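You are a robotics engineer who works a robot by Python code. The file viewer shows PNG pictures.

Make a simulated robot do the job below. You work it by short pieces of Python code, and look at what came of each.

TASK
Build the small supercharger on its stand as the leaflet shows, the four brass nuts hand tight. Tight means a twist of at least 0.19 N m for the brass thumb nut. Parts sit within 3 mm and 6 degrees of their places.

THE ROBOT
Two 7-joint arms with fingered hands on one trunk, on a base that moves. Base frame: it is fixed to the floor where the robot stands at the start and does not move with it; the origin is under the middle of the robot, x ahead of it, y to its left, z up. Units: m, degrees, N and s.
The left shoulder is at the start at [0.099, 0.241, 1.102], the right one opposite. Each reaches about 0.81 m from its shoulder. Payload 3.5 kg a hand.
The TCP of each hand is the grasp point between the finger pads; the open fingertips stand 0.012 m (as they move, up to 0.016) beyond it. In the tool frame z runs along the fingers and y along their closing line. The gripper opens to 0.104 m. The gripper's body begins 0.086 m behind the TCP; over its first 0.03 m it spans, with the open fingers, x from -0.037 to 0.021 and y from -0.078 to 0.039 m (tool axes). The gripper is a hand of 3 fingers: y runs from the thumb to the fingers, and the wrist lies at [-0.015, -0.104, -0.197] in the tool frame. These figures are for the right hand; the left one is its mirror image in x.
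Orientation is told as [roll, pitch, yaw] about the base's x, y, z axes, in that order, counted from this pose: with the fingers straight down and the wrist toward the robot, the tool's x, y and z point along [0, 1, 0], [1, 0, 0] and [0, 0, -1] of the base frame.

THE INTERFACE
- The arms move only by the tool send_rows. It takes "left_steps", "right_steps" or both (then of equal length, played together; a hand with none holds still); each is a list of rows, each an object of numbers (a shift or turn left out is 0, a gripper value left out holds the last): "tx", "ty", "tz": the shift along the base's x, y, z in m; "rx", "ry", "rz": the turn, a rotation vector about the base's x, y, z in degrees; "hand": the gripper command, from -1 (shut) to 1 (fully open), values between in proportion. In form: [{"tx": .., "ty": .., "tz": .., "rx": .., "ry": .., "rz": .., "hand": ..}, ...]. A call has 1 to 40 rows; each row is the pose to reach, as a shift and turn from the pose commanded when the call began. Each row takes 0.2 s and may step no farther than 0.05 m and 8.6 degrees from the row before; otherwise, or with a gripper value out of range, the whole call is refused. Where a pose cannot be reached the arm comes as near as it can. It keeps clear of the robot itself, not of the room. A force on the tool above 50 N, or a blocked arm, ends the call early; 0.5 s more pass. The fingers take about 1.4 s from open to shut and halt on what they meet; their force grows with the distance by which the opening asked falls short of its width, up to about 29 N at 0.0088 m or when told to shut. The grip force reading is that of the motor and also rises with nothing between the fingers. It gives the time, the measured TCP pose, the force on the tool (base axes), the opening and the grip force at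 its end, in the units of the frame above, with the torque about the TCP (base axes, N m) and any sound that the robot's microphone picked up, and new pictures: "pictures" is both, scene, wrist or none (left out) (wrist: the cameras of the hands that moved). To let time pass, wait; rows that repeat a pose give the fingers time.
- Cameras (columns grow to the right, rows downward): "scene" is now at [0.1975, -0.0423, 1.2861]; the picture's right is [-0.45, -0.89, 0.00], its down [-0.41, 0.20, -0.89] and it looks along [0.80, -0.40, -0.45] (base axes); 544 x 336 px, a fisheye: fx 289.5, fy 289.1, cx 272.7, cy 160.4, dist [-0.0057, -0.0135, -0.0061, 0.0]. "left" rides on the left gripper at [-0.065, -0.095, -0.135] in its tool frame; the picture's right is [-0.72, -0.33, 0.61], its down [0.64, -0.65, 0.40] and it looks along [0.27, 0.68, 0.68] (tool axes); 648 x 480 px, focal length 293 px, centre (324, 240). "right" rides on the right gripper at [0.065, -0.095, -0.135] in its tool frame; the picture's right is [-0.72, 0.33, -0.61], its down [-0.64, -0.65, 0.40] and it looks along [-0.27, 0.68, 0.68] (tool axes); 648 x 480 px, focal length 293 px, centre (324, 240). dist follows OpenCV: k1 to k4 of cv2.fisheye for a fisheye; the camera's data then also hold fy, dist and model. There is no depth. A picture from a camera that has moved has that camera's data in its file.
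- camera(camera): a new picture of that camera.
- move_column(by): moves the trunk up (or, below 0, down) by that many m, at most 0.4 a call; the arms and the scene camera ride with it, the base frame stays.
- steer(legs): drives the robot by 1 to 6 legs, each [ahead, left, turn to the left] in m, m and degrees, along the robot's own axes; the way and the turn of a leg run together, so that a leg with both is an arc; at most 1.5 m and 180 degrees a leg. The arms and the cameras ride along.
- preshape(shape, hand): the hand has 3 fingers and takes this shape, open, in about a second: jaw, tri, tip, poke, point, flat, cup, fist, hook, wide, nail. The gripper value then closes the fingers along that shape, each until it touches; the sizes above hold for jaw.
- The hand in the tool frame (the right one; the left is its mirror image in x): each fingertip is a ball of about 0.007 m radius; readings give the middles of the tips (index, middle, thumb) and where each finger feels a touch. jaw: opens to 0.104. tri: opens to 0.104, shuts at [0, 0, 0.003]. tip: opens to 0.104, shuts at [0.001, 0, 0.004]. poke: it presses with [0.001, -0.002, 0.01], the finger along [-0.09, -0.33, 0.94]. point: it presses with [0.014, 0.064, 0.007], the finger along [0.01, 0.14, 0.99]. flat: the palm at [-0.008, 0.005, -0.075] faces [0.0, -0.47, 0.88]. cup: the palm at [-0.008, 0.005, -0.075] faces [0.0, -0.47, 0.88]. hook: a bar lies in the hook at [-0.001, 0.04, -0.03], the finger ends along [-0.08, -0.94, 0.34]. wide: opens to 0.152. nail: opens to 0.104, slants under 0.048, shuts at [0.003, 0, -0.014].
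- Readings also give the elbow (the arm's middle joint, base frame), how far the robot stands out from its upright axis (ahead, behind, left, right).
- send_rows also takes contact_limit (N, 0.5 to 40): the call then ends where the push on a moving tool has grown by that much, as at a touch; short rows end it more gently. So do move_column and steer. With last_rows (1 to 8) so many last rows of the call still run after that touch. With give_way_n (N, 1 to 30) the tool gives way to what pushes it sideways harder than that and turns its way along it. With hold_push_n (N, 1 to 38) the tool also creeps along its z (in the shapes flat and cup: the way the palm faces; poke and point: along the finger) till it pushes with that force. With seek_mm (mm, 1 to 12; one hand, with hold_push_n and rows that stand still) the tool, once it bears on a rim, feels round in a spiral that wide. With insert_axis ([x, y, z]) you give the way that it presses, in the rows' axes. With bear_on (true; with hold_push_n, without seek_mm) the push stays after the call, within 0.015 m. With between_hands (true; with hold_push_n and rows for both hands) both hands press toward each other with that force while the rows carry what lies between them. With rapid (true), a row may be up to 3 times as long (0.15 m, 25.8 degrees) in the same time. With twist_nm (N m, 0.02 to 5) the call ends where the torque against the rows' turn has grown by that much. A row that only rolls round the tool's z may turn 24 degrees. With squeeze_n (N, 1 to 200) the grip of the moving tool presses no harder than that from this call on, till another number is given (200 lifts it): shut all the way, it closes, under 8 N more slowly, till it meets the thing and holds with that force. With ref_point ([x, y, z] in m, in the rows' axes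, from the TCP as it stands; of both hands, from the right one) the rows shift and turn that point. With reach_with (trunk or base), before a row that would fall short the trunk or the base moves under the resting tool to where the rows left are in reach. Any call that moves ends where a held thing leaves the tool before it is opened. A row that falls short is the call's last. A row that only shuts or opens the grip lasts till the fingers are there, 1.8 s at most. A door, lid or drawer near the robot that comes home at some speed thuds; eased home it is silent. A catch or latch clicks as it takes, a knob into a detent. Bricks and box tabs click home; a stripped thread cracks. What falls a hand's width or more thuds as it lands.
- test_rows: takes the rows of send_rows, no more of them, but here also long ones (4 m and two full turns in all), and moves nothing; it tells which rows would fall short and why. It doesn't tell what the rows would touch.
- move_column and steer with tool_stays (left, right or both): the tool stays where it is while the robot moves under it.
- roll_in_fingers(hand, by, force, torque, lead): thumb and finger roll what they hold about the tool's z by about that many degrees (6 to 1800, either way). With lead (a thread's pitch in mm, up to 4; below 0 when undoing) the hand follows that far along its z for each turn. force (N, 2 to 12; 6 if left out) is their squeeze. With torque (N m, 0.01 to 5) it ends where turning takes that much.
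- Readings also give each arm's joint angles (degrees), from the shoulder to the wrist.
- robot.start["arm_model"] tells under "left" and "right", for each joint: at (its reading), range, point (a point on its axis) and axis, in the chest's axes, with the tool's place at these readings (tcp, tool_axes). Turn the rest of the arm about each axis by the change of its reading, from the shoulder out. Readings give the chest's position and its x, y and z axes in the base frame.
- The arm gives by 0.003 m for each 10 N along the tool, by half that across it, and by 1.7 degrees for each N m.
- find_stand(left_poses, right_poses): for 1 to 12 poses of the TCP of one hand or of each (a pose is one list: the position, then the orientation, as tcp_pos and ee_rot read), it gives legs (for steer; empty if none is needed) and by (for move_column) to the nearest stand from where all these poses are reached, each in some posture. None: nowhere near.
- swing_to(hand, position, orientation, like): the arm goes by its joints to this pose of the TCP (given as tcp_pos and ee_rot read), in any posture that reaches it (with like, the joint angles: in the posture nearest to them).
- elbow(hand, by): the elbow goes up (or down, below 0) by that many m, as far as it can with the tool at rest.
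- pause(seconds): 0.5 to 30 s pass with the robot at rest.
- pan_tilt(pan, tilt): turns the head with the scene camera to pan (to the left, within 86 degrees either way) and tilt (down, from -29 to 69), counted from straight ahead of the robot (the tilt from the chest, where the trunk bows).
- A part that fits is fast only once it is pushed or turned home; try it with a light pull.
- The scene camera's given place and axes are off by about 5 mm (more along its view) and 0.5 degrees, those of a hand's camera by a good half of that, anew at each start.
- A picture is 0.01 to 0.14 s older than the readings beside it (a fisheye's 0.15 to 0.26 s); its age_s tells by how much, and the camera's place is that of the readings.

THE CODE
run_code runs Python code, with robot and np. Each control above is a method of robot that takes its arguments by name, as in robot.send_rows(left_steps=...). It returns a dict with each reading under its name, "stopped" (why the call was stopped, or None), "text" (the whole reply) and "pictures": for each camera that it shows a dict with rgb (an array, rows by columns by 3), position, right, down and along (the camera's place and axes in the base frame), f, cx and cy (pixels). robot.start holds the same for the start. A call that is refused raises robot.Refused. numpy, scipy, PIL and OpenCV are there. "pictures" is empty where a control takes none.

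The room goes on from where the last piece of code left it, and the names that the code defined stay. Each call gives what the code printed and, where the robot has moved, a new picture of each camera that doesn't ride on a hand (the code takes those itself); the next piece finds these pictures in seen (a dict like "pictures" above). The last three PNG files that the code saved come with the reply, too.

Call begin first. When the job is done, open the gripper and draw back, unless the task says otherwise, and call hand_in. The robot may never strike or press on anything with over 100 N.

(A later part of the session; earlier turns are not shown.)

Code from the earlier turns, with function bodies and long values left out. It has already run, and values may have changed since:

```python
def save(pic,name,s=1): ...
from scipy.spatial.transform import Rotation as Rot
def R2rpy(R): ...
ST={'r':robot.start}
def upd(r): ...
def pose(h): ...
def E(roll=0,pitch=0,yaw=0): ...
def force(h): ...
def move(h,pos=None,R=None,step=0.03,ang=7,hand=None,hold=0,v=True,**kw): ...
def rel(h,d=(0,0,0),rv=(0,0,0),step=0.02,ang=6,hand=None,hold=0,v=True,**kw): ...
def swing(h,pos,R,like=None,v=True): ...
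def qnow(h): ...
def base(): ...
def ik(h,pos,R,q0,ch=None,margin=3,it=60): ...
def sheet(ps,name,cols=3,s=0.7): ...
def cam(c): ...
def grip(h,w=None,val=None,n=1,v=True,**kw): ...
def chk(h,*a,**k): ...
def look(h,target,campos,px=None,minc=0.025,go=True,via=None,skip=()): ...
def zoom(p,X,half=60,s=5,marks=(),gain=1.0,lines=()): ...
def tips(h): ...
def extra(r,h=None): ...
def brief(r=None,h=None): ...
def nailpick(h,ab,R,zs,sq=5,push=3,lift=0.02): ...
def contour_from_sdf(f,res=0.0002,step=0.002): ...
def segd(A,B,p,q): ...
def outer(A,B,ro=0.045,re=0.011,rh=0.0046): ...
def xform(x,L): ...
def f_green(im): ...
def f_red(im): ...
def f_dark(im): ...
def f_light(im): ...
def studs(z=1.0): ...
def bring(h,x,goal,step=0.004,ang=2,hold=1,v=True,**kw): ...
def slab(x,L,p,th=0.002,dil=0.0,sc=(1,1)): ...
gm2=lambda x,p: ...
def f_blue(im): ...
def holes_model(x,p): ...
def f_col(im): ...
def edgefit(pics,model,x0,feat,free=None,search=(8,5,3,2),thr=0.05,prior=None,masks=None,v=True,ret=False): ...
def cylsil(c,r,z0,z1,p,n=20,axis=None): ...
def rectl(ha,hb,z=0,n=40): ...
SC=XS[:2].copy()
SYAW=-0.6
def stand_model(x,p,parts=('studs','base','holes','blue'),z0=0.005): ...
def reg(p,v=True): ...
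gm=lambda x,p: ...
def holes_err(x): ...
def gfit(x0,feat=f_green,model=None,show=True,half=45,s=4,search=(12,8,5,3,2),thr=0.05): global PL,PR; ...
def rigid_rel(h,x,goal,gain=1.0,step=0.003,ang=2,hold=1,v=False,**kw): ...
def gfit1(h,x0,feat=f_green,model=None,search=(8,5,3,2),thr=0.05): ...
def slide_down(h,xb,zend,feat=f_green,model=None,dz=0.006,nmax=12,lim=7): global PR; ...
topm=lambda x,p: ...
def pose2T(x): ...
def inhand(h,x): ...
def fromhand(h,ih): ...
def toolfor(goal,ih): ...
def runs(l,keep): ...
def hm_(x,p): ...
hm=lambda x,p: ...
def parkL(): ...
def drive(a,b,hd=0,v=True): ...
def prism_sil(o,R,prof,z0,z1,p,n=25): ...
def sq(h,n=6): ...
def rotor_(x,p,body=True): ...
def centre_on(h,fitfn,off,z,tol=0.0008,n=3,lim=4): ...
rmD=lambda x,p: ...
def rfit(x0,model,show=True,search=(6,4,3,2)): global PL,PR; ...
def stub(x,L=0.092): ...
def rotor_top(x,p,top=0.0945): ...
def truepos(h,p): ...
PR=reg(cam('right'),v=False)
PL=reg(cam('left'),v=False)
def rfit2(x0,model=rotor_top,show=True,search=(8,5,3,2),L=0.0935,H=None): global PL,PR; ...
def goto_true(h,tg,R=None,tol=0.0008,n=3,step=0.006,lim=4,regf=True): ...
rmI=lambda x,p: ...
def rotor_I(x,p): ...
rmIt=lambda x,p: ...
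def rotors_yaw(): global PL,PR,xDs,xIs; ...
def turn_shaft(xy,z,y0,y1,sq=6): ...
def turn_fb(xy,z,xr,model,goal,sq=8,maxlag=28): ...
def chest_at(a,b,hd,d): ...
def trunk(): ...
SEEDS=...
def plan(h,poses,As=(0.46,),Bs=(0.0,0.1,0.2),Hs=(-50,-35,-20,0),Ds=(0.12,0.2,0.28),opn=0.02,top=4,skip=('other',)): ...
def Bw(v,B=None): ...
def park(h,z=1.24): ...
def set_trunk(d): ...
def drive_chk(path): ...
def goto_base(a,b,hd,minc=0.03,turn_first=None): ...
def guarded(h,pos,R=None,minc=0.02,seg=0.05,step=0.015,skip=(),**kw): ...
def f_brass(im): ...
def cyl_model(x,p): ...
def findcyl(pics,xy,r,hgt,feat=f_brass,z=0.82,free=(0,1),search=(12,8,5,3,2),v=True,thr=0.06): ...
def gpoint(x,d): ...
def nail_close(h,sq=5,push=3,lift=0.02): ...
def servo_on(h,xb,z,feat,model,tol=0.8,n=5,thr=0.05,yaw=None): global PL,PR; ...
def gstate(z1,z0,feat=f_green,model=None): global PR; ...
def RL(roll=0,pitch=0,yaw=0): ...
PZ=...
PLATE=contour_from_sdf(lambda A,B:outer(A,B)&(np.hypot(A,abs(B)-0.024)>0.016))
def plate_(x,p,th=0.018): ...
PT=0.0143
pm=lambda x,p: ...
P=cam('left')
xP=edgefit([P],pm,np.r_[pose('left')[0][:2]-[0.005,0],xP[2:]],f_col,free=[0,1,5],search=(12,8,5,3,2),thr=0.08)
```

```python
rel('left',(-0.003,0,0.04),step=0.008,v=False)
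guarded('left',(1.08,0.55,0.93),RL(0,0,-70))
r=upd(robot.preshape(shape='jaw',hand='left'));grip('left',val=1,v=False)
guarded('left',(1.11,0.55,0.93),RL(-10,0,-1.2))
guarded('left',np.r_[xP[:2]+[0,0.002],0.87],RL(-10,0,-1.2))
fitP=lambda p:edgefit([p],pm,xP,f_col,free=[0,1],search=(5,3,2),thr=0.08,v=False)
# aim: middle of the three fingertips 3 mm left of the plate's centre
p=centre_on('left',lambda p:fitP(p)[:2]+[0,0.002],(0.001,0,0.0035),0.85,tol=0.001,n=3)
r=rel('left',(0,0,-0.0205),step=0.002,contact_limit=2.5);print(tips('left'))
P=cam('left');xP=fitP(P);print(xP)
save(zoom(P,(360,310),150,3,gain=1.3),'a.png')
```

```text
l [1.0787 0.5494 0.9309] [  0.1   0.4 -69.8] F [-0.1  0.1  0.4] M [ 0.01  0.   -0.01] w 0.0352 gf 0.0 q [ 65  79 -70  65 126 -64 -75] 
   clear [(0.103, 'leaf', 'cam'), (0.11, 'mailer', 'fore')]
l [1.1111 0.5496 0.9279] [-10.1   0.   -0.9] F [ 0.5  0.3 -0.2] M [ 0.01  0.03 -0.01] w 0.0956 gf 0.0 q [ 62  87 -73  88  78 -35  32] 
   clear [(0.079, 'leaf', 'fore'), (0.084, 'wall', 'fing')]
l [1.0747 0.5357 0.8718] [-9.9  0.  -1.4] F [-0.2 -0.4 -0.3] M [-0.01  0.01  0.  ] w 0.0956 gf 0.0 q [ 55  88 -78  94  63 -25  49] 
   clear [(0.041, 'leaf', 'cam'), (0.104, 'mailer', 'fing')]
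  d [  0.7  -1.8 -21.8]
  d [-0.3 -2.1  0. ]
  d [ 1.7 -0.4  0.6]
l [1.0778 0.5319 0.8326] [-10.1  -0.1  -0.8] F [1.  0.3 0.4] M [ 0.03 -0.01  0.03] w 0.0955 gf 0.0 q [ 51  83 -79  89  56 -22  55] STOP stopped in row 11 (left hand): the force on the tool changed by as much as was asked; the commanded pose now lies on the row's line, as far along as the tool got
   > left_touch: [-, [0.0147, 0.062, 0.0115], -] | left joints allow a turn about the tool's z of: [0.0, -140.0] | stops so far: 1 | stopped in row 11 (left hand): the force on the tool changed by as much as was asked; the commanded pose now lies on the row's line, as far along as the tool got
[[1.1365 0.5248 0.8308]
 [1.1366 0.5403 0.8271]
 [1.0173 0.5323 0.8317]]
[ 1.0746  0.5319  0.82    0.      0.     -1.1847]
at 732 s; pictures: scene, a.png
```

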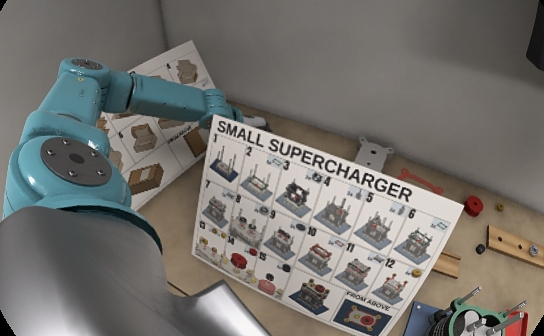

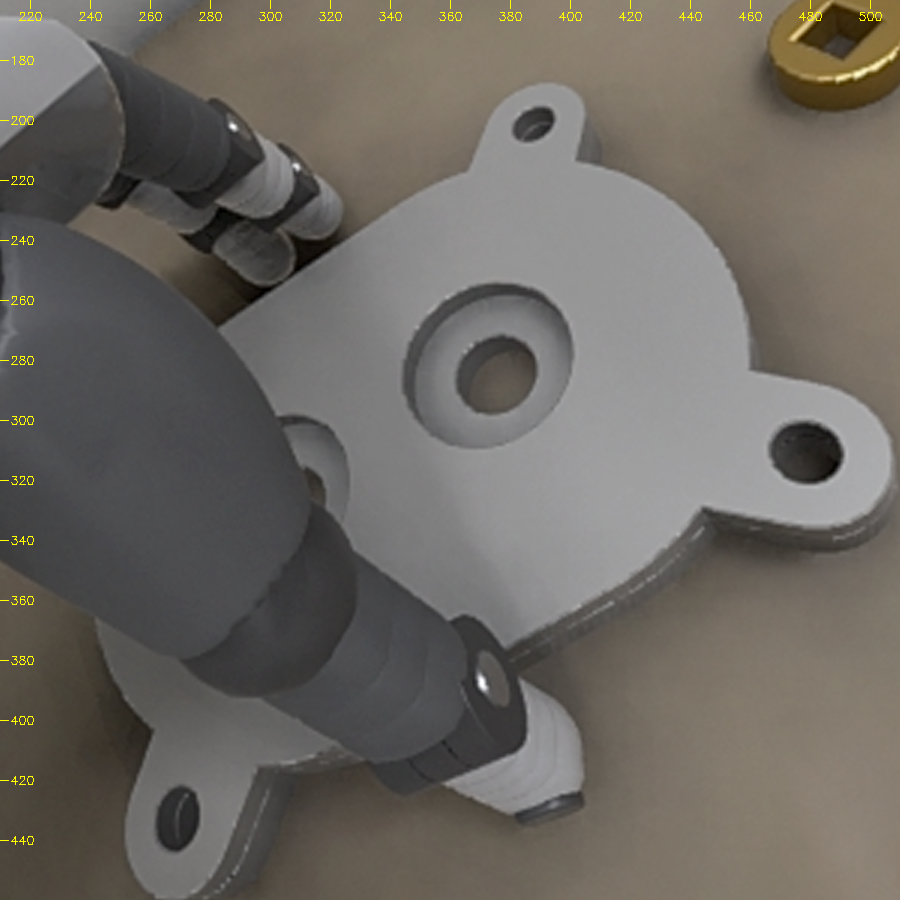

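```python
t,R=pose('left')
guarded('left',(xP[0]+0.0005,xP[1]+0.002,0.836),RL(-4,0.7,-1.2),minc=0.015)
r=rel('left',(0,0,-0.007),step=0.001,contact_limit=2.5,v=False);print(tips('left'))
rel('left',(0,0,0.001),v=False)
r=grip('left',val=-1,n=1,squeeze_n=18);brief(r,'left');print(tips('left'))
r=rel('left',(0,0,0.015),step=0.004,hold=2)
P=cam('left');x=edgefit([P],pm,xP+[0,0,0.015,0,0,0],f_col,search=(6,4,3,2),thr=0.08);IH=inhand('left',x);print(IH[0],tips('left')[:,2]-x[2])
save(zoom(P,(360,310),150,3,gain=1.3,lines=pm(x,P)),'a.png')
```

```text
l [1.0748 0.5339 0.8378] [-3.8  0.8 -1.2] F [ 0.1  0.6 -0.2] M [-0.05  0.06 -0.02] w 0.0955 gf 0.1 q [ 52  83 -78  93  49 -30  59] 
   clear [(0.029, 'leaf', 'fore'), (0.079, 'table', 'palm')]
l [1.0761 0.5345 0.8338] [-3.9  0.6 -1.4] F [-0.8 -1.1  1.4] M [ 0.02 -0.09  0.  ] w 0.0957 gf 0.1 q [ 51  82 -78  92  48 -29  60] STOP stopped in row 7 (left hand): the force on the tool changed by as much as was asked; the commanded pose now lies on the row's line, as far along as the tool got
   > left_touch: [-, [0.0162, 0.062, 0.012], -] | left joints allow a turn about the tool's z of: [10.0, -140.0] | stops so far: 1 | stopped in row 7 (left hand): the force on the tool changed by as much as was asked; the commanded pose now lies on the row's line, as far along as the tool got
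[[1.1347 0.5271 0.8306]
 [1.135  0.5429 0.8286]
 [1.0156 0.5356 0.8336]]
w 0.0887 gf 17.7 tips [[-0.006, 0.0508, 0.0052], [0.0104, 0.0502, 0.004], [0.0006, -0.049, 0.0036]] {'left_touch': [[-0.0054, 0.0461, 0.0005], [0.0112, 0.0458, 0.0044], [-0.0002, -0.0433, 0.0023]]}
l [1.0748 0.5345 0.8337] [-3.8  0.8 -1.3] F [0.5 0.6 0.2] M [-0.01 -0.01  0.04] w 0.0887 gf 17.7 q [ 51  82 -78  92  48 -29  59] 
[[1.1253 0.527  0.8282]
 [1.1251 0.5435 0.8283]
 [1.0258 0.536  0.8308]]
l [1.0735 0.5341 0.8493] [-3.8  0.8 -1.3] F [ 0.2  0.2 -3.2] M [0.02 0.01 0.  ] w 0.0881 gf 17.3 q [ 52  84 -76  94  51 -31  57] 
   > left_mean force: [-0.23, 0.0, -4.01] | left_touch: [[-0.0059, 0.0464, 0.0013], [0.0106, 0.0462, 0.0036], [-0.001, -0.0439, 0.002]] | left joints allow a turn about the tool's z of: [10.0, -140.0] | stops so far: 1
fit [ 1.0767  0.5324  0.8347  1.9283 -0.3943 -1.2474] n [577] med 0.22
[-0.0006  0.0034  0.0147] [0.0091 0.0092 0.0105]
at 740 s; pictures: scene, a.png
```

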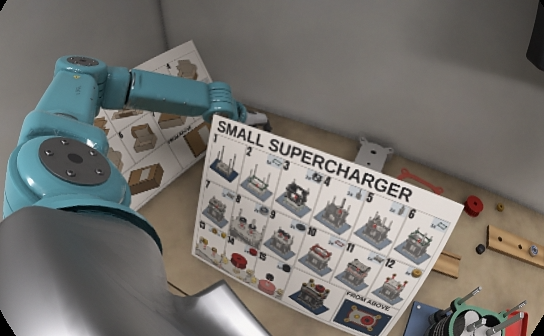

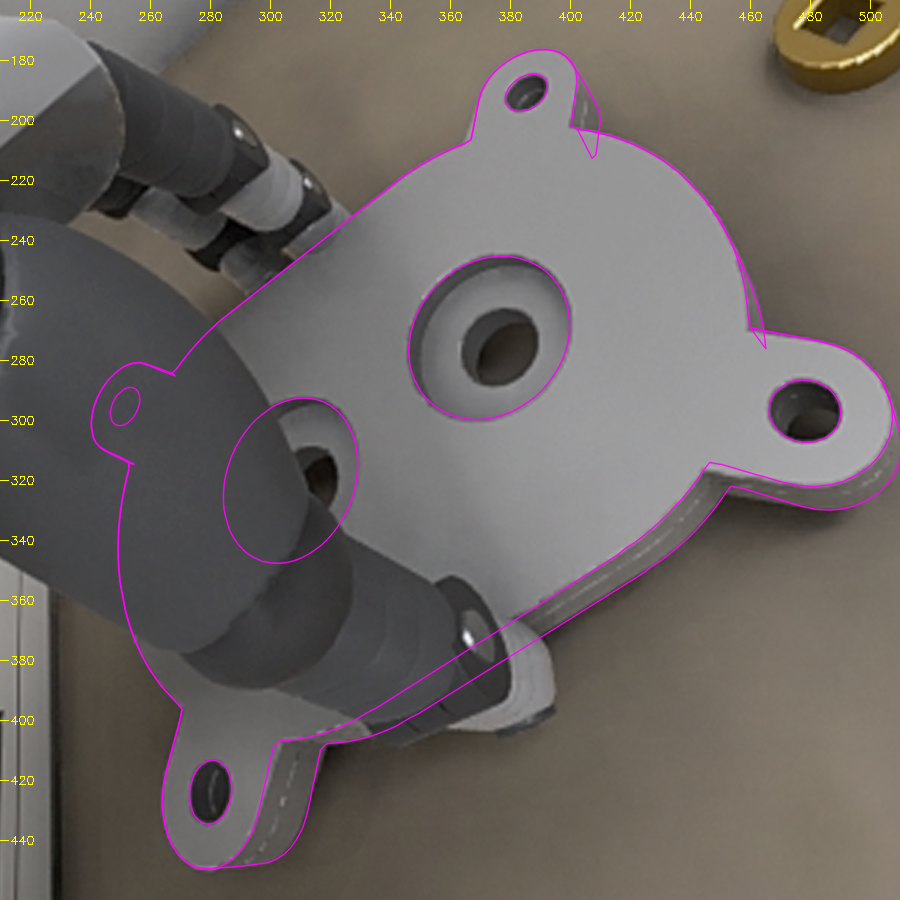

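```python
def inhand_pic(h,p,x):
    R=pose(h)[1];t=truepos(h,p);o,Ro=pose2T(x);return R.T@(o-t),R.T@Ro
for i in range(3):
    r=upd(robot.pause(seconds=4))
    p=cam('left');x=edgefit([p],pm,x,f_col,search=(4,3,2),thr=0.08,v=False);ih=inhand_pic('left',p,x)
    print(ih[0],x[3:].round(2),r['left_touch'],r['left_width'])
```

```text
[-0.0014  0.003   0.014 ] [ 1.8  -0.26 -1.74] [[-0.0055, 0.0466, 0.002], [0.0109, 0.0456, 0.0041], [-0.001, -0.0435, 0.0019]] 0.0875
[-0.0015  0.0029  0.0141] [ 1.98 -0.4  -1.41] [[-0.0057, 0.0461, 0.002], [0.0108, 0.0455, 0.0038], [-0.0012, -0.0437, 0.002]] 0.0883
[-0.0015  0.0029  0.0141] [ 1.99 -0.39 -1.41] [[-0.0054, 0.0457, 0.0013], [0.0112, 0.0463, 0.0046], [-0.0008, -0.042, 0.0014]] 0.0883
at 752 s; pictures: scene
```

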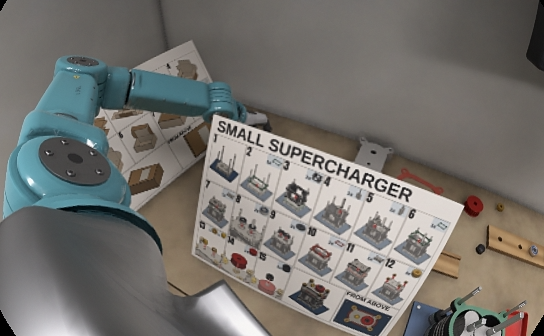

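```python
IH=ih
def held(h,model,feat=f_col,thr=0.08,search=(6,4,3,2)):
    global IH
    p=cam(h);t=truepos(h,p);R=pose(h)[1];x0=np.r_[t+R@IH[0],Rot.from_matrix(R@IH[1]).as_euler('xyz',degrees=True)]
    x,med,n=edgefit([p],model,x0,feat,search=search,thr=thr,v=False,ret=True);ih=inhand_pic(h,p,x)
    d=np.degrees(Rot.from_matrix(ih[1]@IH[1].T).magnitude());print('   held',ih[0],x[3:].round(1),round(med,2),n,'turn',round(d,1),ST['r'][h+'_width'])
    if np.linalg.norm(ih[0]-IH[0])>0.003 or d>5: IH=ih;raise RuntimeError('hold changed')
    IH=ih;return x
guarded('left',(1.09,0.545,0.95),step=0.008,minc=0.015);held('left',pm)
guarded('left',(1.09,0.53,1.16),step=0.012,seg=0.11);held('left',pm)
guarded('left',(0.98,0.28,1.16),RL(-4,0.7,-20),step=0.015,seg=0.4);held('left',pm)
goto_base(0.33,0.0,-22,minc=0.04);held('left',pm)
r=upd(robot.steer(legs=[[0,0,22]],tool_stays='left'));print(base(),r['stopped']);held('left',pm)
brief()
```

```text
l [1.0906 0.5474 0.9498] [-3.8  0.9 -1.3] F [ 0.3  0.1 -4.3] M [ 0.04  0.   -0.03] w 0.0895 gf 18.1 q [ 60  90 -68  98  68 -44  41] 
   clear [(0.069, 'leaf', 'cam'), (0.107, 'wall', 'fing')]
   held [-0.0012  0.0029  0.0143] [ 0.9 -0.3 -1.2] 0.24 576 turn 1.1 0.0895
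l [1.0902 0.5304 1.1606] [-3.5  1.1 -1.3] F [-0.5  0.6 -4.5] M [-0.01  0.01  0.  ] w 0.0896 gf 17.7 q [ 79  83 -45  95  75 -85  30] 
   clear [(0.106, 'wall', 'fing'), (0.143, 'leaf', 'thumb')]
   held [-0.0008  0.0027  0.0149] [ 2.   0.1 -1.2] 0.3 471 turn 0.9 0.0896
l [0.9799 0.2813 1.1604] [ -3.9   0.6 -20.2] F [ 0.1  0.4 -4.8] M [ 0.    0.03 -0.01] w 0.0896 gf 18.3 q [ 87  60 -51 123  72 -98  58] 
   clear [(0.062, 'leaf', 'thumb'), (0.162, 'chest', 'cam')]
   held [-0.0016  0.0031  0.0151] [  2.2  -0.4 -19.8] 0.25 573 turn 0.6 0.0896
base [  0.3271   0.0008 -22.7   ] (0.054, 'leaf', 'thumb', 'left')
   held [-0.0005  0.0031  0.0148] [  3.6  -0.5 -21.4] 0.25 596 turn 2.0 0.0885
[ 0.3252  0.0045 -0.4   ] None
   held [-0.0008  0.003   0.0148] [  4.2  -0.5 -20.5] 0.25 599 turn 1.1 0.0872
l [0.8536 0.0647 1.1601] [ -4.2   0.5 -20.3] F [-0.5 -0.5 -4.6] M [ 0.04  0.02 -0.01] w 0.0872 gf 18.0 q [ 92  26 -60 100  65 -92  48] 
r [ 0.6791 -0.3815  1.2187] [0.1 0.1 9.4] F [ 0.3 -0.1  0.9] M [ 0.02  0.01 -0.03] w 0.0031 gf 0.0 q [ 40  84  13 124  96 -99  27]
at 772 s; pictures: scene
```

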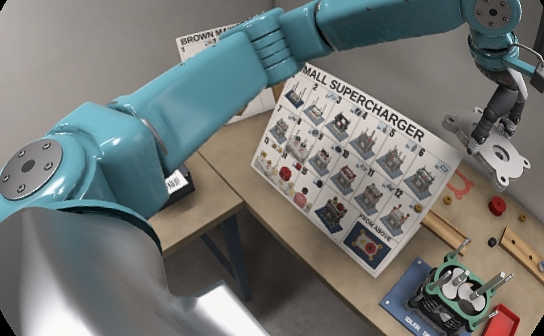

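```python
goto_base(0.28,-0.14,0);held('left',pm)
upd(robot.pan_tilt(pan=5,tilt=45))
g=np.r_[SC,1.04,0,0,SYAW];t,R=toolfor(g,IH);print(R2rpy(R))
guarded('left',t+[0,0,0.03],R,step=0.012,seg=0.3,minc=0.01)
move('left',t,R,step=0.008,v=False,hold=1);x=held('left',pm)
def observe(h,target=(0.78,-0.058,0.99),campos=None):
    s=1 if h=='left' else -1
    return look(h,target,campos or (0.665,-0.058+s*0.14,1.10))
if ST['r']['right_joint angles'][2]>-20:
    q,e=ik('right',pose('right')[0]+[0,0.05,-0.08],E(0,0,10),SEEDS[0]);print(q,e)
    swing('right',pose('right')[0]+[0,0.05,-0.08],E(0,0,10),like=q)
observe('right')
xb=gfit(x,f_col,pm,thr=0.08,search=(6,4,3,2),show=False)
sheet([zoom(p,xb[:3],120,3,lines=pm(xb,p)) for p in(PR,PL)],'a.png',2,1)
```

```text
base [ 0.2816 -0.1418 -1.1   ] (0.071, 'leaf', 'fing', 'left')
   held [-0.0006  0.0028  0.0149] [  4.4  -0.4 -20.5] 0.25 605 turn 0.4 0.0872
[-8.7144  0.9382 -0.7365]
l [ 0.7799 -0.0559  1.0859] [-8.6  0.8 -0.8] F [ 0.3  0.7 -4.4] M [ 0.03 -0.   -0.03] w 0.089 gf 18.0 q [ 82  33 -62 116  53 -96  74] 
   clear [(0.066, 'shaft', 'fing'), (0.085, 'studs', 'fing')]
   held [-0.0007  0.0035  0.0155] [-0.2  0.4 -0.8] 0.26 589 turn 0.4 0.0885
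[ 86.1208  95.2219 -52.5756 139.4463  90.1405 -76.5659  36.3627] 7.497003153765017e-05
r [ 0.6319 -0.4781  1.1382] [-0.3 -0.2  9.7] F [-0.6  0.5  0.5] M [-0.01 -0.04  0.01] w 0.0031 gf 0.0 q [ 80  96 -46 139  90 -76  36] 
look [ 0.7842 -0.1658  0.9696] [ 21. -10.  20.] (0.044, 'studs', 'fing') [ 62.4  35.4 -68.5 111.2  40.2 -53.9  58.6]
reg right [ 0.5 -0.7 -0.2] 0.24 292
reg left [ 0.6 -0.3  0.2] 0.23 221
fit [ 0.7786 -0.0559  1.0376  0.0477  0.5787 -0.8974] n [687] med 0.31
fit [ 0.7786 -0.0563  1.0375  0.3791  0.4262 -0.8009] n [593] med 0.25
fit [ 0.7784 -0.0563  1.0377  0.027   0.6208 -0.8857] n [680, 595] med 0.29
[[-2.3, 1.8, 38.1], [-2.3, 1.3, 37.2], [-2.9, 1.3, 37.2], [-2.9, 1.8, 38.1]]
at 784 s; pictures: scene, a.png
```

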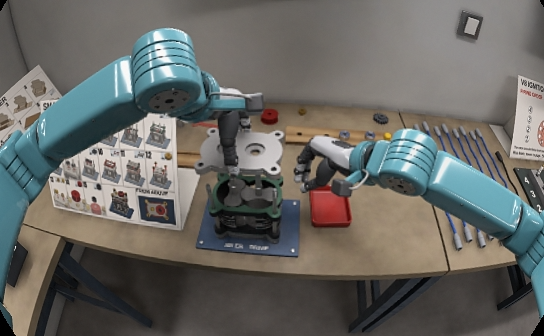

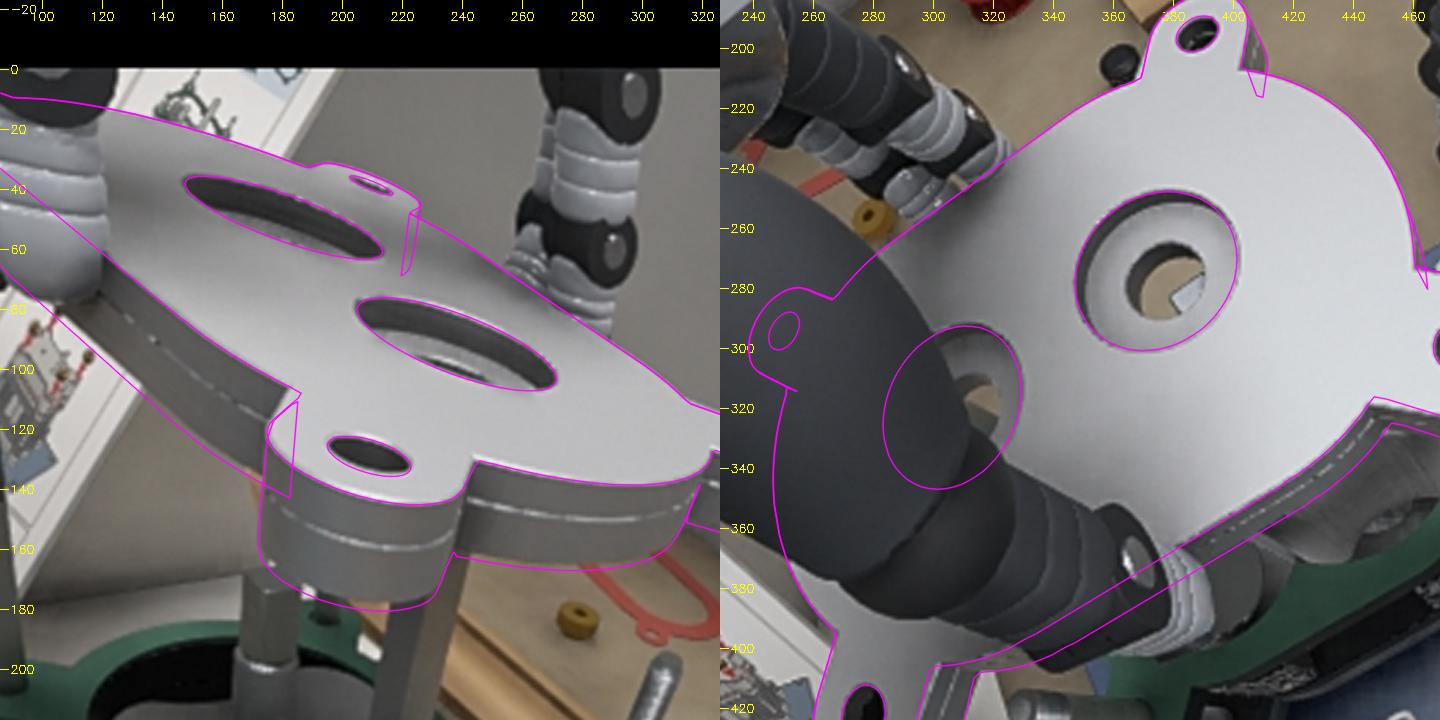

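```python
xx=edgefit([PR,PL],lambda x,p:plate_(x,p,x[6]),np.r_[xb+[0,0,0.0015,0,0,0],0.0128],f_col,search=(3,2,2),thr=0.08);PT=float(xx[6]);xb=xx[:6]
def lower(h,xb,z,model,feat=f_col,thr=0.08,lim=2.5,step=0.002,level=1.0,yaw=None,xy=None):
    global PR,PL
    g=np.r_[SC if xy is None else xy,z,xb[3]*(1-level),xb[4]*(1-level),SYAW if yaw is None else yaw]
    z0=pose(h)[0][2];r=rigid_rel(h,xb,g,step=step,contact_limit=lim);dz=pose(h)[0][2]-z0
    PR=reg(cam('right'),v=False);PL=reg(cam('left'),v=False)
    g[2]=xb[2]+dz
    x,med,nn=edgefit([PR,PL],model,g,feat,search=(6,4,3,2),thr=thr,v=False,ret=True)
    print(((x[:2]-(SC if xy is None else xy))*1000).round(1),x[2].round(4),x[3:].round(1),round(med,2),nn,'F',force(h).round(1),ST['r'][h+'_width'])
    return x,(not r['stopped']) and abs(x[2]-z)<0.003
xb,ok=servo_on('left',xb,1.030,f_col,pm,thr=0.08)
for z in(1.02,1.004):
    if ok: xb,ok=lower('left',xb,z,pm)
if ok: xb,ok=servo_on('left',xb,1.003,f_col,pm,thr=0.08,n=3)
if ok: xb,ok=lower('left',xb,0.994,pm)
if ok: xb,ok=lower('left',xb,0.985,pm)
sheet([zoom(p,xb[:3],120,3) for p in(PR,PL)],'a.png',2,1)
```

```text
fit [ 0.7784 -0.0563  1.0388  0.0248  0.6038 -0.8813  0.0132] n [680, 592] med 0.25
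[ 0.7802 -0.0585  1.0298  0.1502  0.355  -0.4655] 0.32 1343 1.0
[ 0.7817 -0.0586  1.029  -0.3517 -0.128  -0.4206] 0.26 1349 0.9
[ 0.7806 -0.0574  1.03    0.3561 -0.0532 -1.0034] 0.26 1337 0.8
[ 0.7822 -0.0571  1.0304 -0.0494 -0.1086 -0.4574] 0.34 1321 1.3
[ 0.7814 -0.0572  1.0309 -0.1325  0.0331  0.0324] 0.26 1344 1.1
at 788 s; pictures: scene, a.png
```

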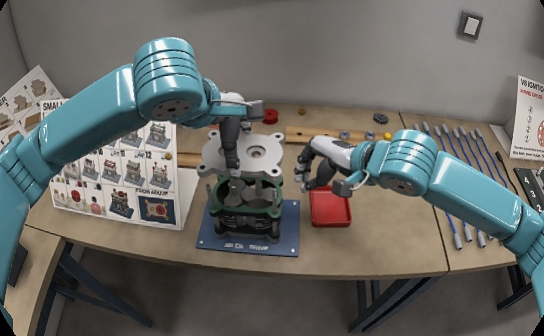

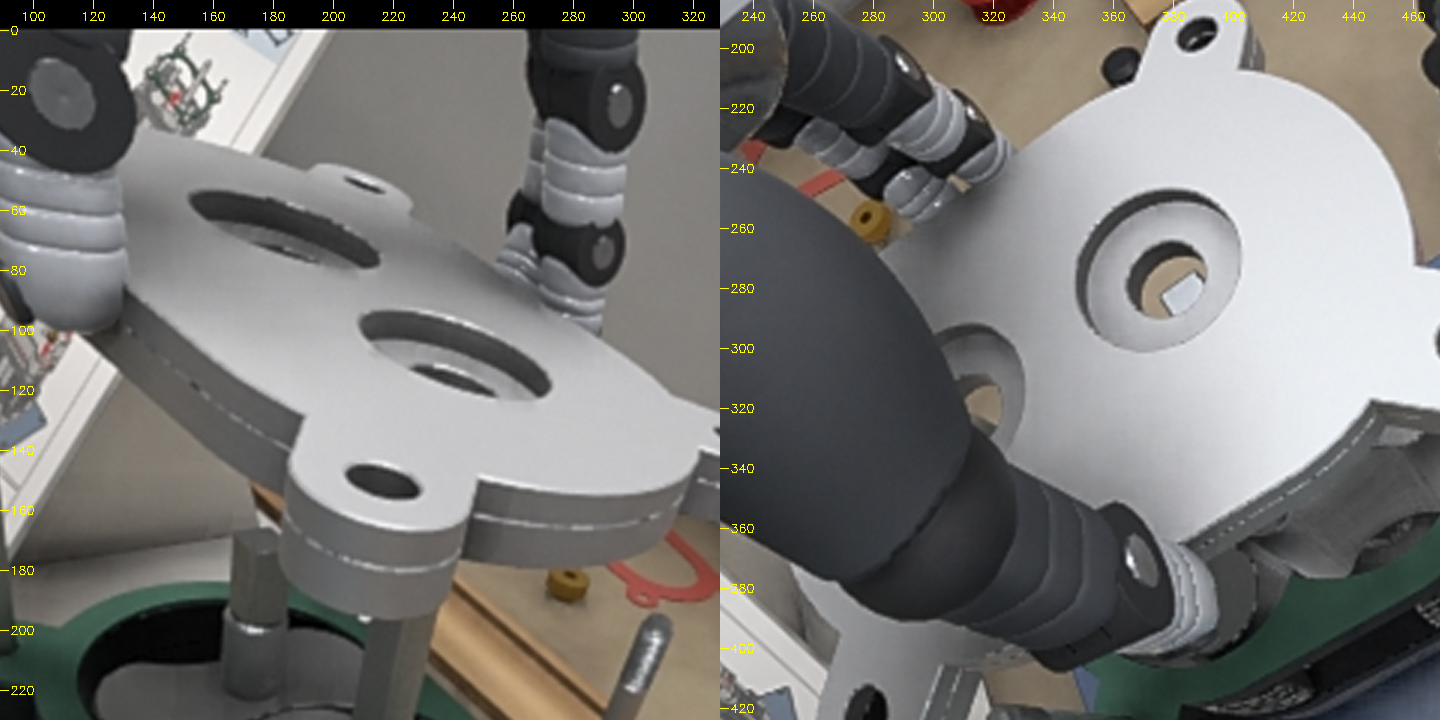

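```python
ok=True
for z in(1.02,1.010,1.0035):
    if ok: xb,ok=lower('left',xb,z,pm,level=0.5)
if ok and np.abs(holes_err(xb)[:,:2]).max()>1.1: xb,_=servo_on('left',xb,1.003,f_col,pm,thr=0.08,n=3,tol=1.1)
for z in(0.994,0.986):
    if ok: xb,ok=lower('left',xb,z,pm,level=0.5)
sheet([zoom(p,xb[:3],120,3) for p in(PR,PL)],'a.png',2,1)
```

```text
[ 0.3 -1.3] 1.0212 [ 0.1  0.1 -0.5] 0.35 1327 F [-0.1 -0.3 -4.6] 0.0883
[-0.6  0.5] 1.0098 [ 0.1 -0.  -1.3] 0.29 1348 F [-0.1  0.1 -4.7] 0.0889
[-1.3 -0.2] 1.0028 [ 0.7 -0.1 -0.3] 0.29 1331 F [ 0.4  0.5 -3.8] 0.0893
[ 0.7812 -0.0573  1.0034  0.1035 -0.1557 -0.6639] 0.29 1314 0.5
[-0.1 -0.1] 0.9931 [ 0.2 -0.  -0.6] 0.27 1294 F [ 0.1  0.3 -3.9] 0.09
[0.3 0.3] 0.9868 [ 0.1 -0.  -0.7] 0.27 1314 F [ 0.4 -0.1 -4.4] 0.09
at 795 s; pictures: scene, a.png
```

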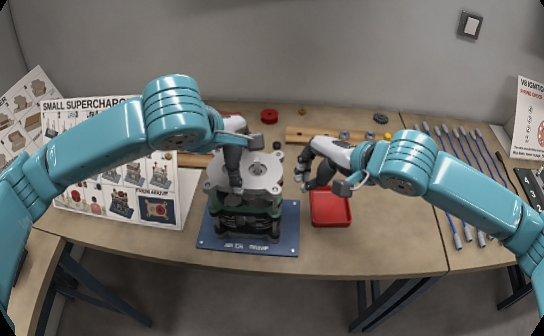

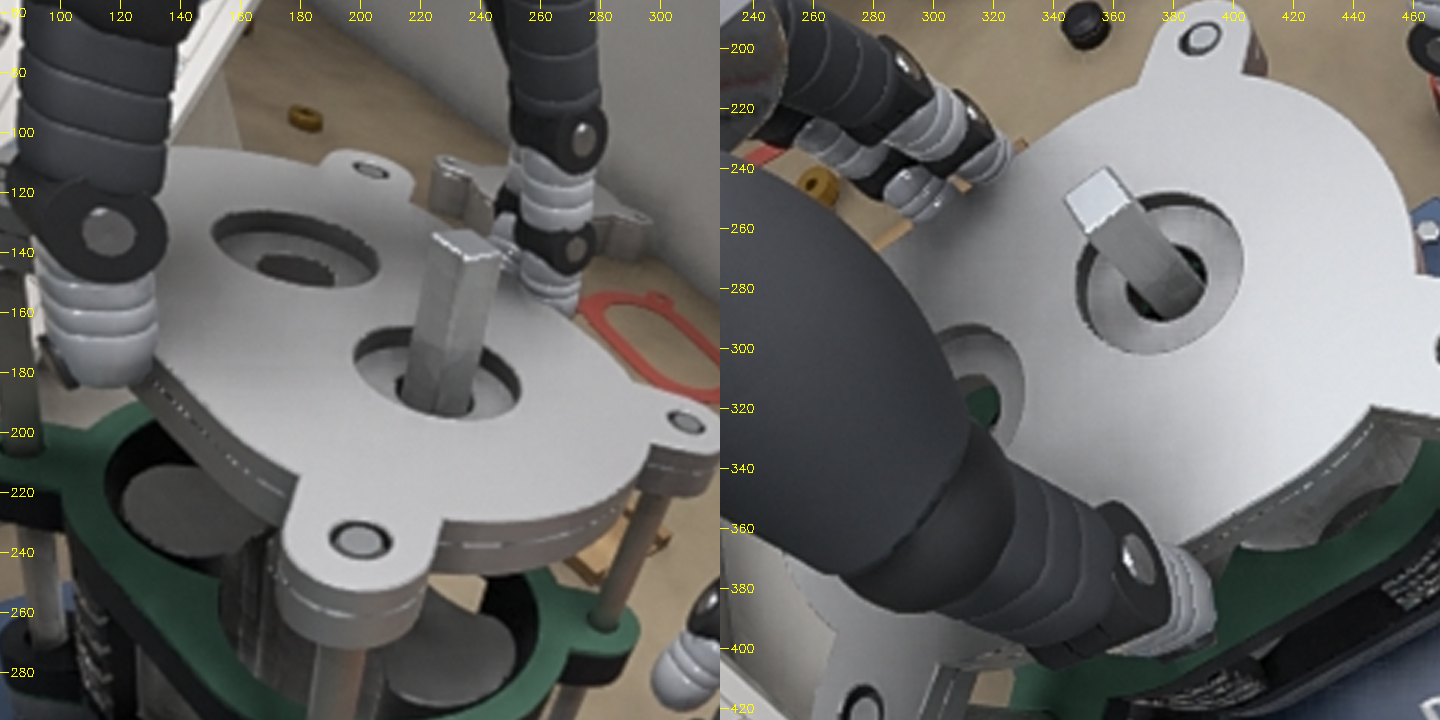

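```python
import inspect
print(xb)
print(pose('left'), pose('right'))
```

```text
[ 0.7813 -0.0575  0.9868  0.1066 -0.0152 -0.7014]
(array([ 0.7795, -0.0559,  1.0012]), array([[ 0.0106,  0.9999, -0.0107],
       [ 0.9856, -0.0122, -0.1684],
       [-0.1685, -0.0087, -0.9857]])) (array([ 0.7841, -0.1662,  0.9697]), array([[-0.3885,  0.921 ,  0.0302],
       [ 0.8513,  0.3462,  0.3942],
       [ 0.3526,  0.1788, -0.9185]]))
at 795 s; pictures: none, as the robot has not moved
```

```python
for z in (0.9835,0.980,0.976,0.972):
    xb,ok=lower('left',xb,z,pm,level=0.5)
    if not ok: break
print(ok)
sheet([zoom(p,np.r_[SC,xb[2]],200,2,lines=pm(xb,p)) for p in (PR,PL)],'a.png',2,1)
```

```text
[ 0.5 -0. ] 0.9832 [ 0.1 -0.  -0.6] 0.28 1297 F [-0.8  1.3 -3.6] 0.09
l [ 0.7808 -0.056   0.9983] [-9.8  0.4 -0.7] F [-0.3 -0.7 -3.5] M [-0.03 -0.03 -0.02] w 0.09 gf 17.8 q [ 71  36 -68 117  42 -86  76] STOP stopped in row 3 (left hand): the force on the tool changed by as much as was asked; the commanded pose now lies on the row's line, as far along as the tool got
   > left_touch: [[-0.0057, 0.0455, 0.0033], [0.0108, 0.0461, 0.0046], [0.0003, -0.0433, 0.0025]] | left joints allow a turn about the tool's z of: [220.0, -110.0] | stops so far: 1 | stopped in row 3 (left hand): the force on the tool changed by as much as was asked; the commanded pose now lies on the row's line, as far along as the tool got
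[ 0.6 -0.4] 0.9829 [-0.1 -0.2 -0.7] 0.29 1283 F [-0.3 -0.7 -3.5] 0.09
False
at 797 s; pictures: scene, a.png
```

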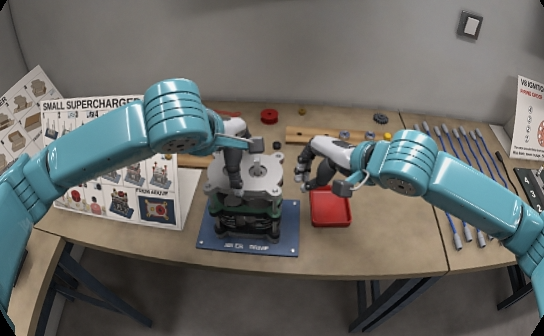

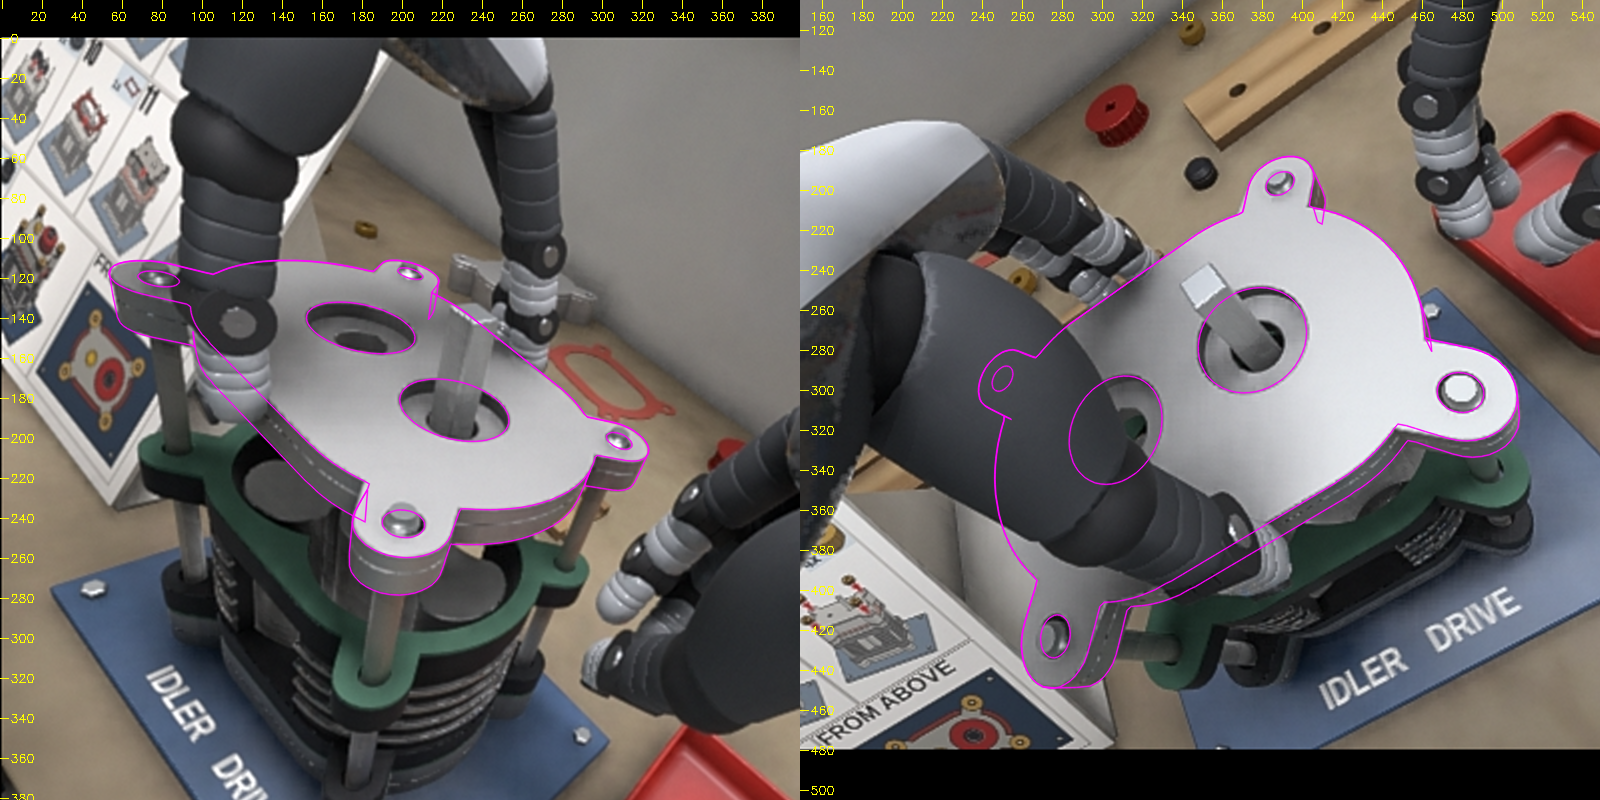

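```python
xb,ok=lower('left',xb,0.984,pm,level=0.5)
xb,ok=lower('left',xb,0.984,pm,level=0.5)
for z in (0.980,0.976,0.972):
    xb,ok=lower('left',xb,z,pm,level=0.5)
    if not ok: break
print(ok)
```

```text
[ 0.5 -0.3] 0.983 [-0.  -0.1 -0.7] 0.29 1288 F [-0.3 -0.1 -3.6] 0.09
[-0.2 -0.2] 0.9847 [ 0.9  0.  -0.6] 0.28 1311 F [ 0.2 -0.  -4.7] 0.09
[-0.5  0.1] 0.9799 [ 0.4 -0.  -0.6] 0.29 1292 F [ 0.2 -0.  -5.2] 0.09
[0.1 0.4] 0.9751 [ 0.1 -0.1 -0.5] 0.3 1251 F [-0.2  0.4 -4.1] 0.09
[0.1 0.1] 0.9731 [ 0.3  0.1 -0.7] 0.32 1233 F [-0.3 -0.6 -3.7] 0.089
True
at 801 s; pictures: scene
```

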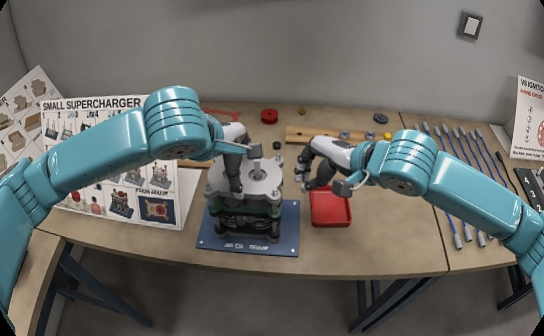

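```python
for z in (0.968,0.963,0.958,0.954,0.950,0.945,0.940,0.936):
    xb,ok=lower('left',xb,z,pm,level=0.5)
    if not ok: break
print(ok)
sheet([zoom(p,np.r_[SC,xb[2]],200,2,lines=pm(xb,p)) for p in (PR,PL)],'a.png',2,1)
```

```text
[-0.2  0.4] 0.9678 [-0.   0.1 -0.6] 0.28 1235 F [-0.1 -1.  -3.8] 0.0889
[0.  0.5] 0.963 [ 0.3  0.3 -0.6] 0.28 1277 F [-0.7 -0.4 -3.6] 0.0889
[ 0.4 -0. ] 0.9575 [ 1.8  0.3 -0.7] 0.31 1240 F [-1.1  1.2 -3.2] 0.0892
[0.3 0.4] 0.9543 [ 3.4  0.5 -0.6] 0.28 1248 F [-0.1  1.4 -3. ] 0.0885
[ 0.4 -0.1] 0.9508 [-0.   0.1 -0.6] 0.27 1219 F [-0.6 -0.4 -4.6] 0.0884
[-0.3 -0.7] 0.9446 [-1.3 -0.4 -0.6] 0.28 1219 F [ 0.   0.3 -3.4] 0.0872
[0.4 0. ] 0.9394 [-1.8 -0.3 -0.6] 0.25 1206 F [-0.4 -0.3 -3.8] 0.0872
[-0.3  0.3] 0.9368 [-1.5 -0.2 -0.6] 0.28 1207 F [ 0.5 -1.1 -3.5] 0.0872
True
at 810 s; pictures: scene, a.png
```

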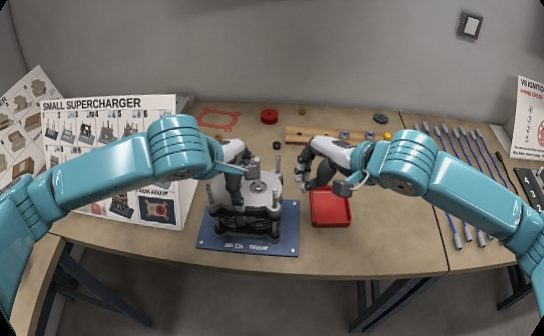

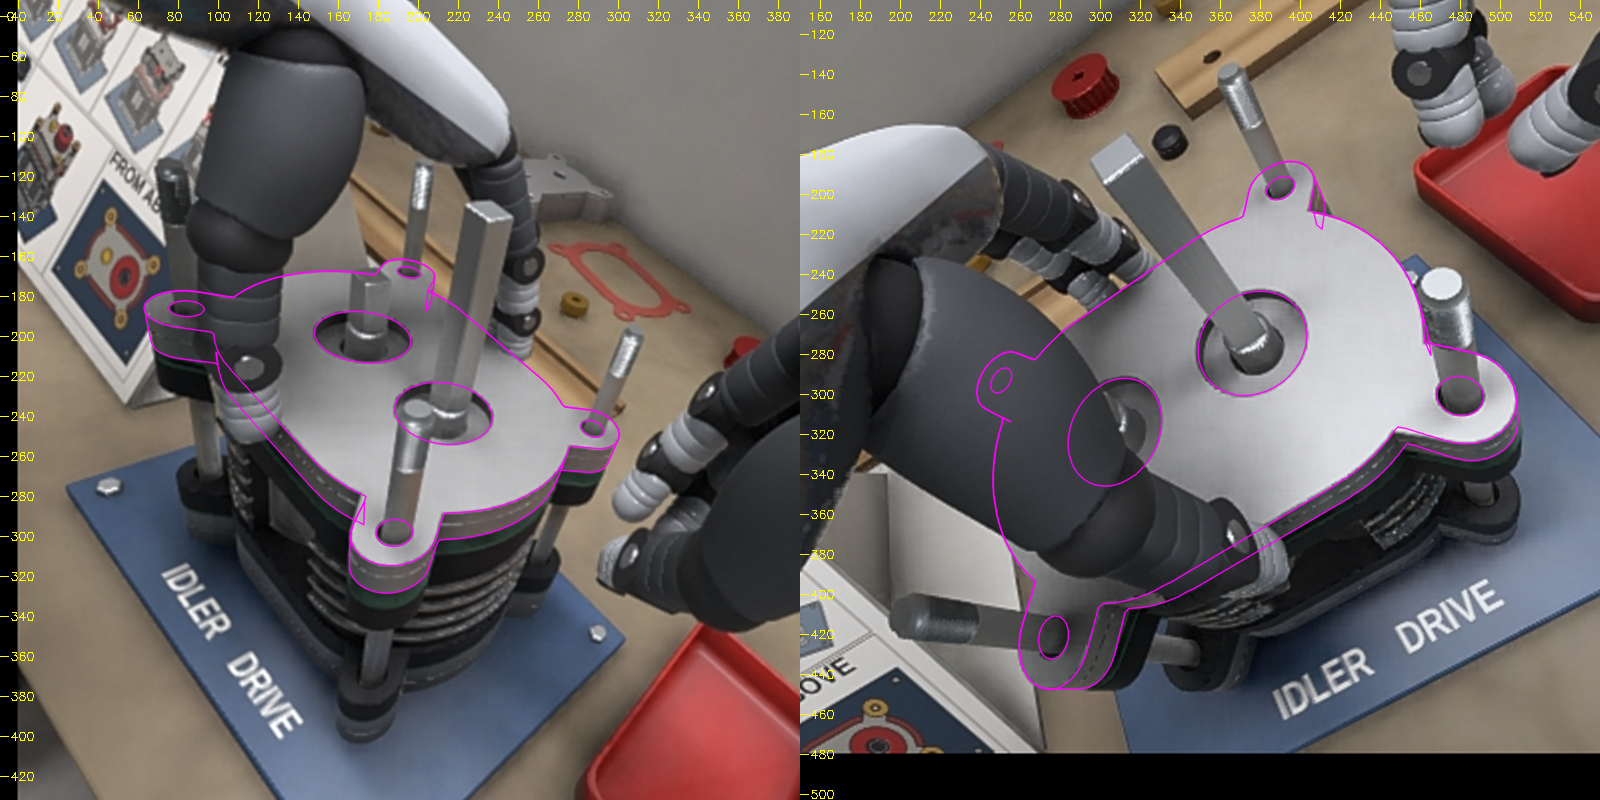

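```python
for z in (0.934,0.9315,0.930):
    xb,ok=lower('left',xb,z,pm,level=0.7,lim=3)
    if not ok or force('left')[2]>-1: break
print(ok,pose('left')[0],tips('left'))
```

```text
l [ 0.7851 -0.0539  0.9582] [-11.6  -0.9  -0.5] F [9.  0.6 5.7] M [ 0.12 -0.18 -0.1 ] w 0.0418 gf 18.1 q [ 65  37 -69 116  35 -79  76] STOP stopped in row 2 (left hand): the force on the tool changed by as much as was asked; the commanded pose now lies on the row's line, as far along as the tool got
   > left joints allow a turn about the tool's z of: [220.0, -110.0] | stops so far: 1 | stopped in row 2 (left hand): the force on the tool changed by as much as was asked; the commanded pose now lies on the row's line, as far along as the tool got
[ 0.4 -0. ] 0.9459 [-0.6 -0.5 -0.9] 0.53 660 F [9.  0.6 5.7] 0.0418
False [ 0.7851 -0.0539  0.9582] [[ 0.8067 -0.0594  0.9569]
 [ 0.8265 -0.0441  0.9524]
 [ 0.7746 -0.0555  0.9603]]
at 811 s; pictures: scene
```

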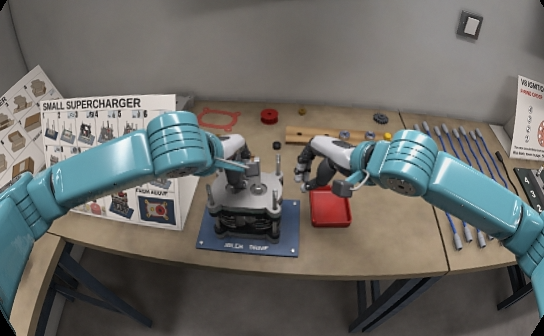

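```python
sheet([zoom(p,np.r_[SC,0.945],200,2) for p in (PR,PL)],'b.png',2,1)
r=rel('left',(0,0,0.008),step=0.004,hand=0.045/0.104*2-1,hold=1)
print(tips('left'))
```

```text
l [ 0.7796 -0.0544  0.9628] [-11.2   0.   -0.4] F [ 1.1 -0.3  5.3] M [ 0.07 -0.26 -0.02] w 0.0444 gf 0.1 q [ 66  37 -69 116  36 -81  76] 
   > left_touch: [-, [0.0147, 0.0287, 0.0118], -] | left joints allow a turn about the tool's z of: [220.0, -110.0] | stops so far: 1
[[ 0.8082 -0.0616  0.9603]
 [ 0.8102 -0.0445  0.9567]
 [ 0.749  -0.0545  0.9594]]
at 814 s; pictures: scene, b.png
```

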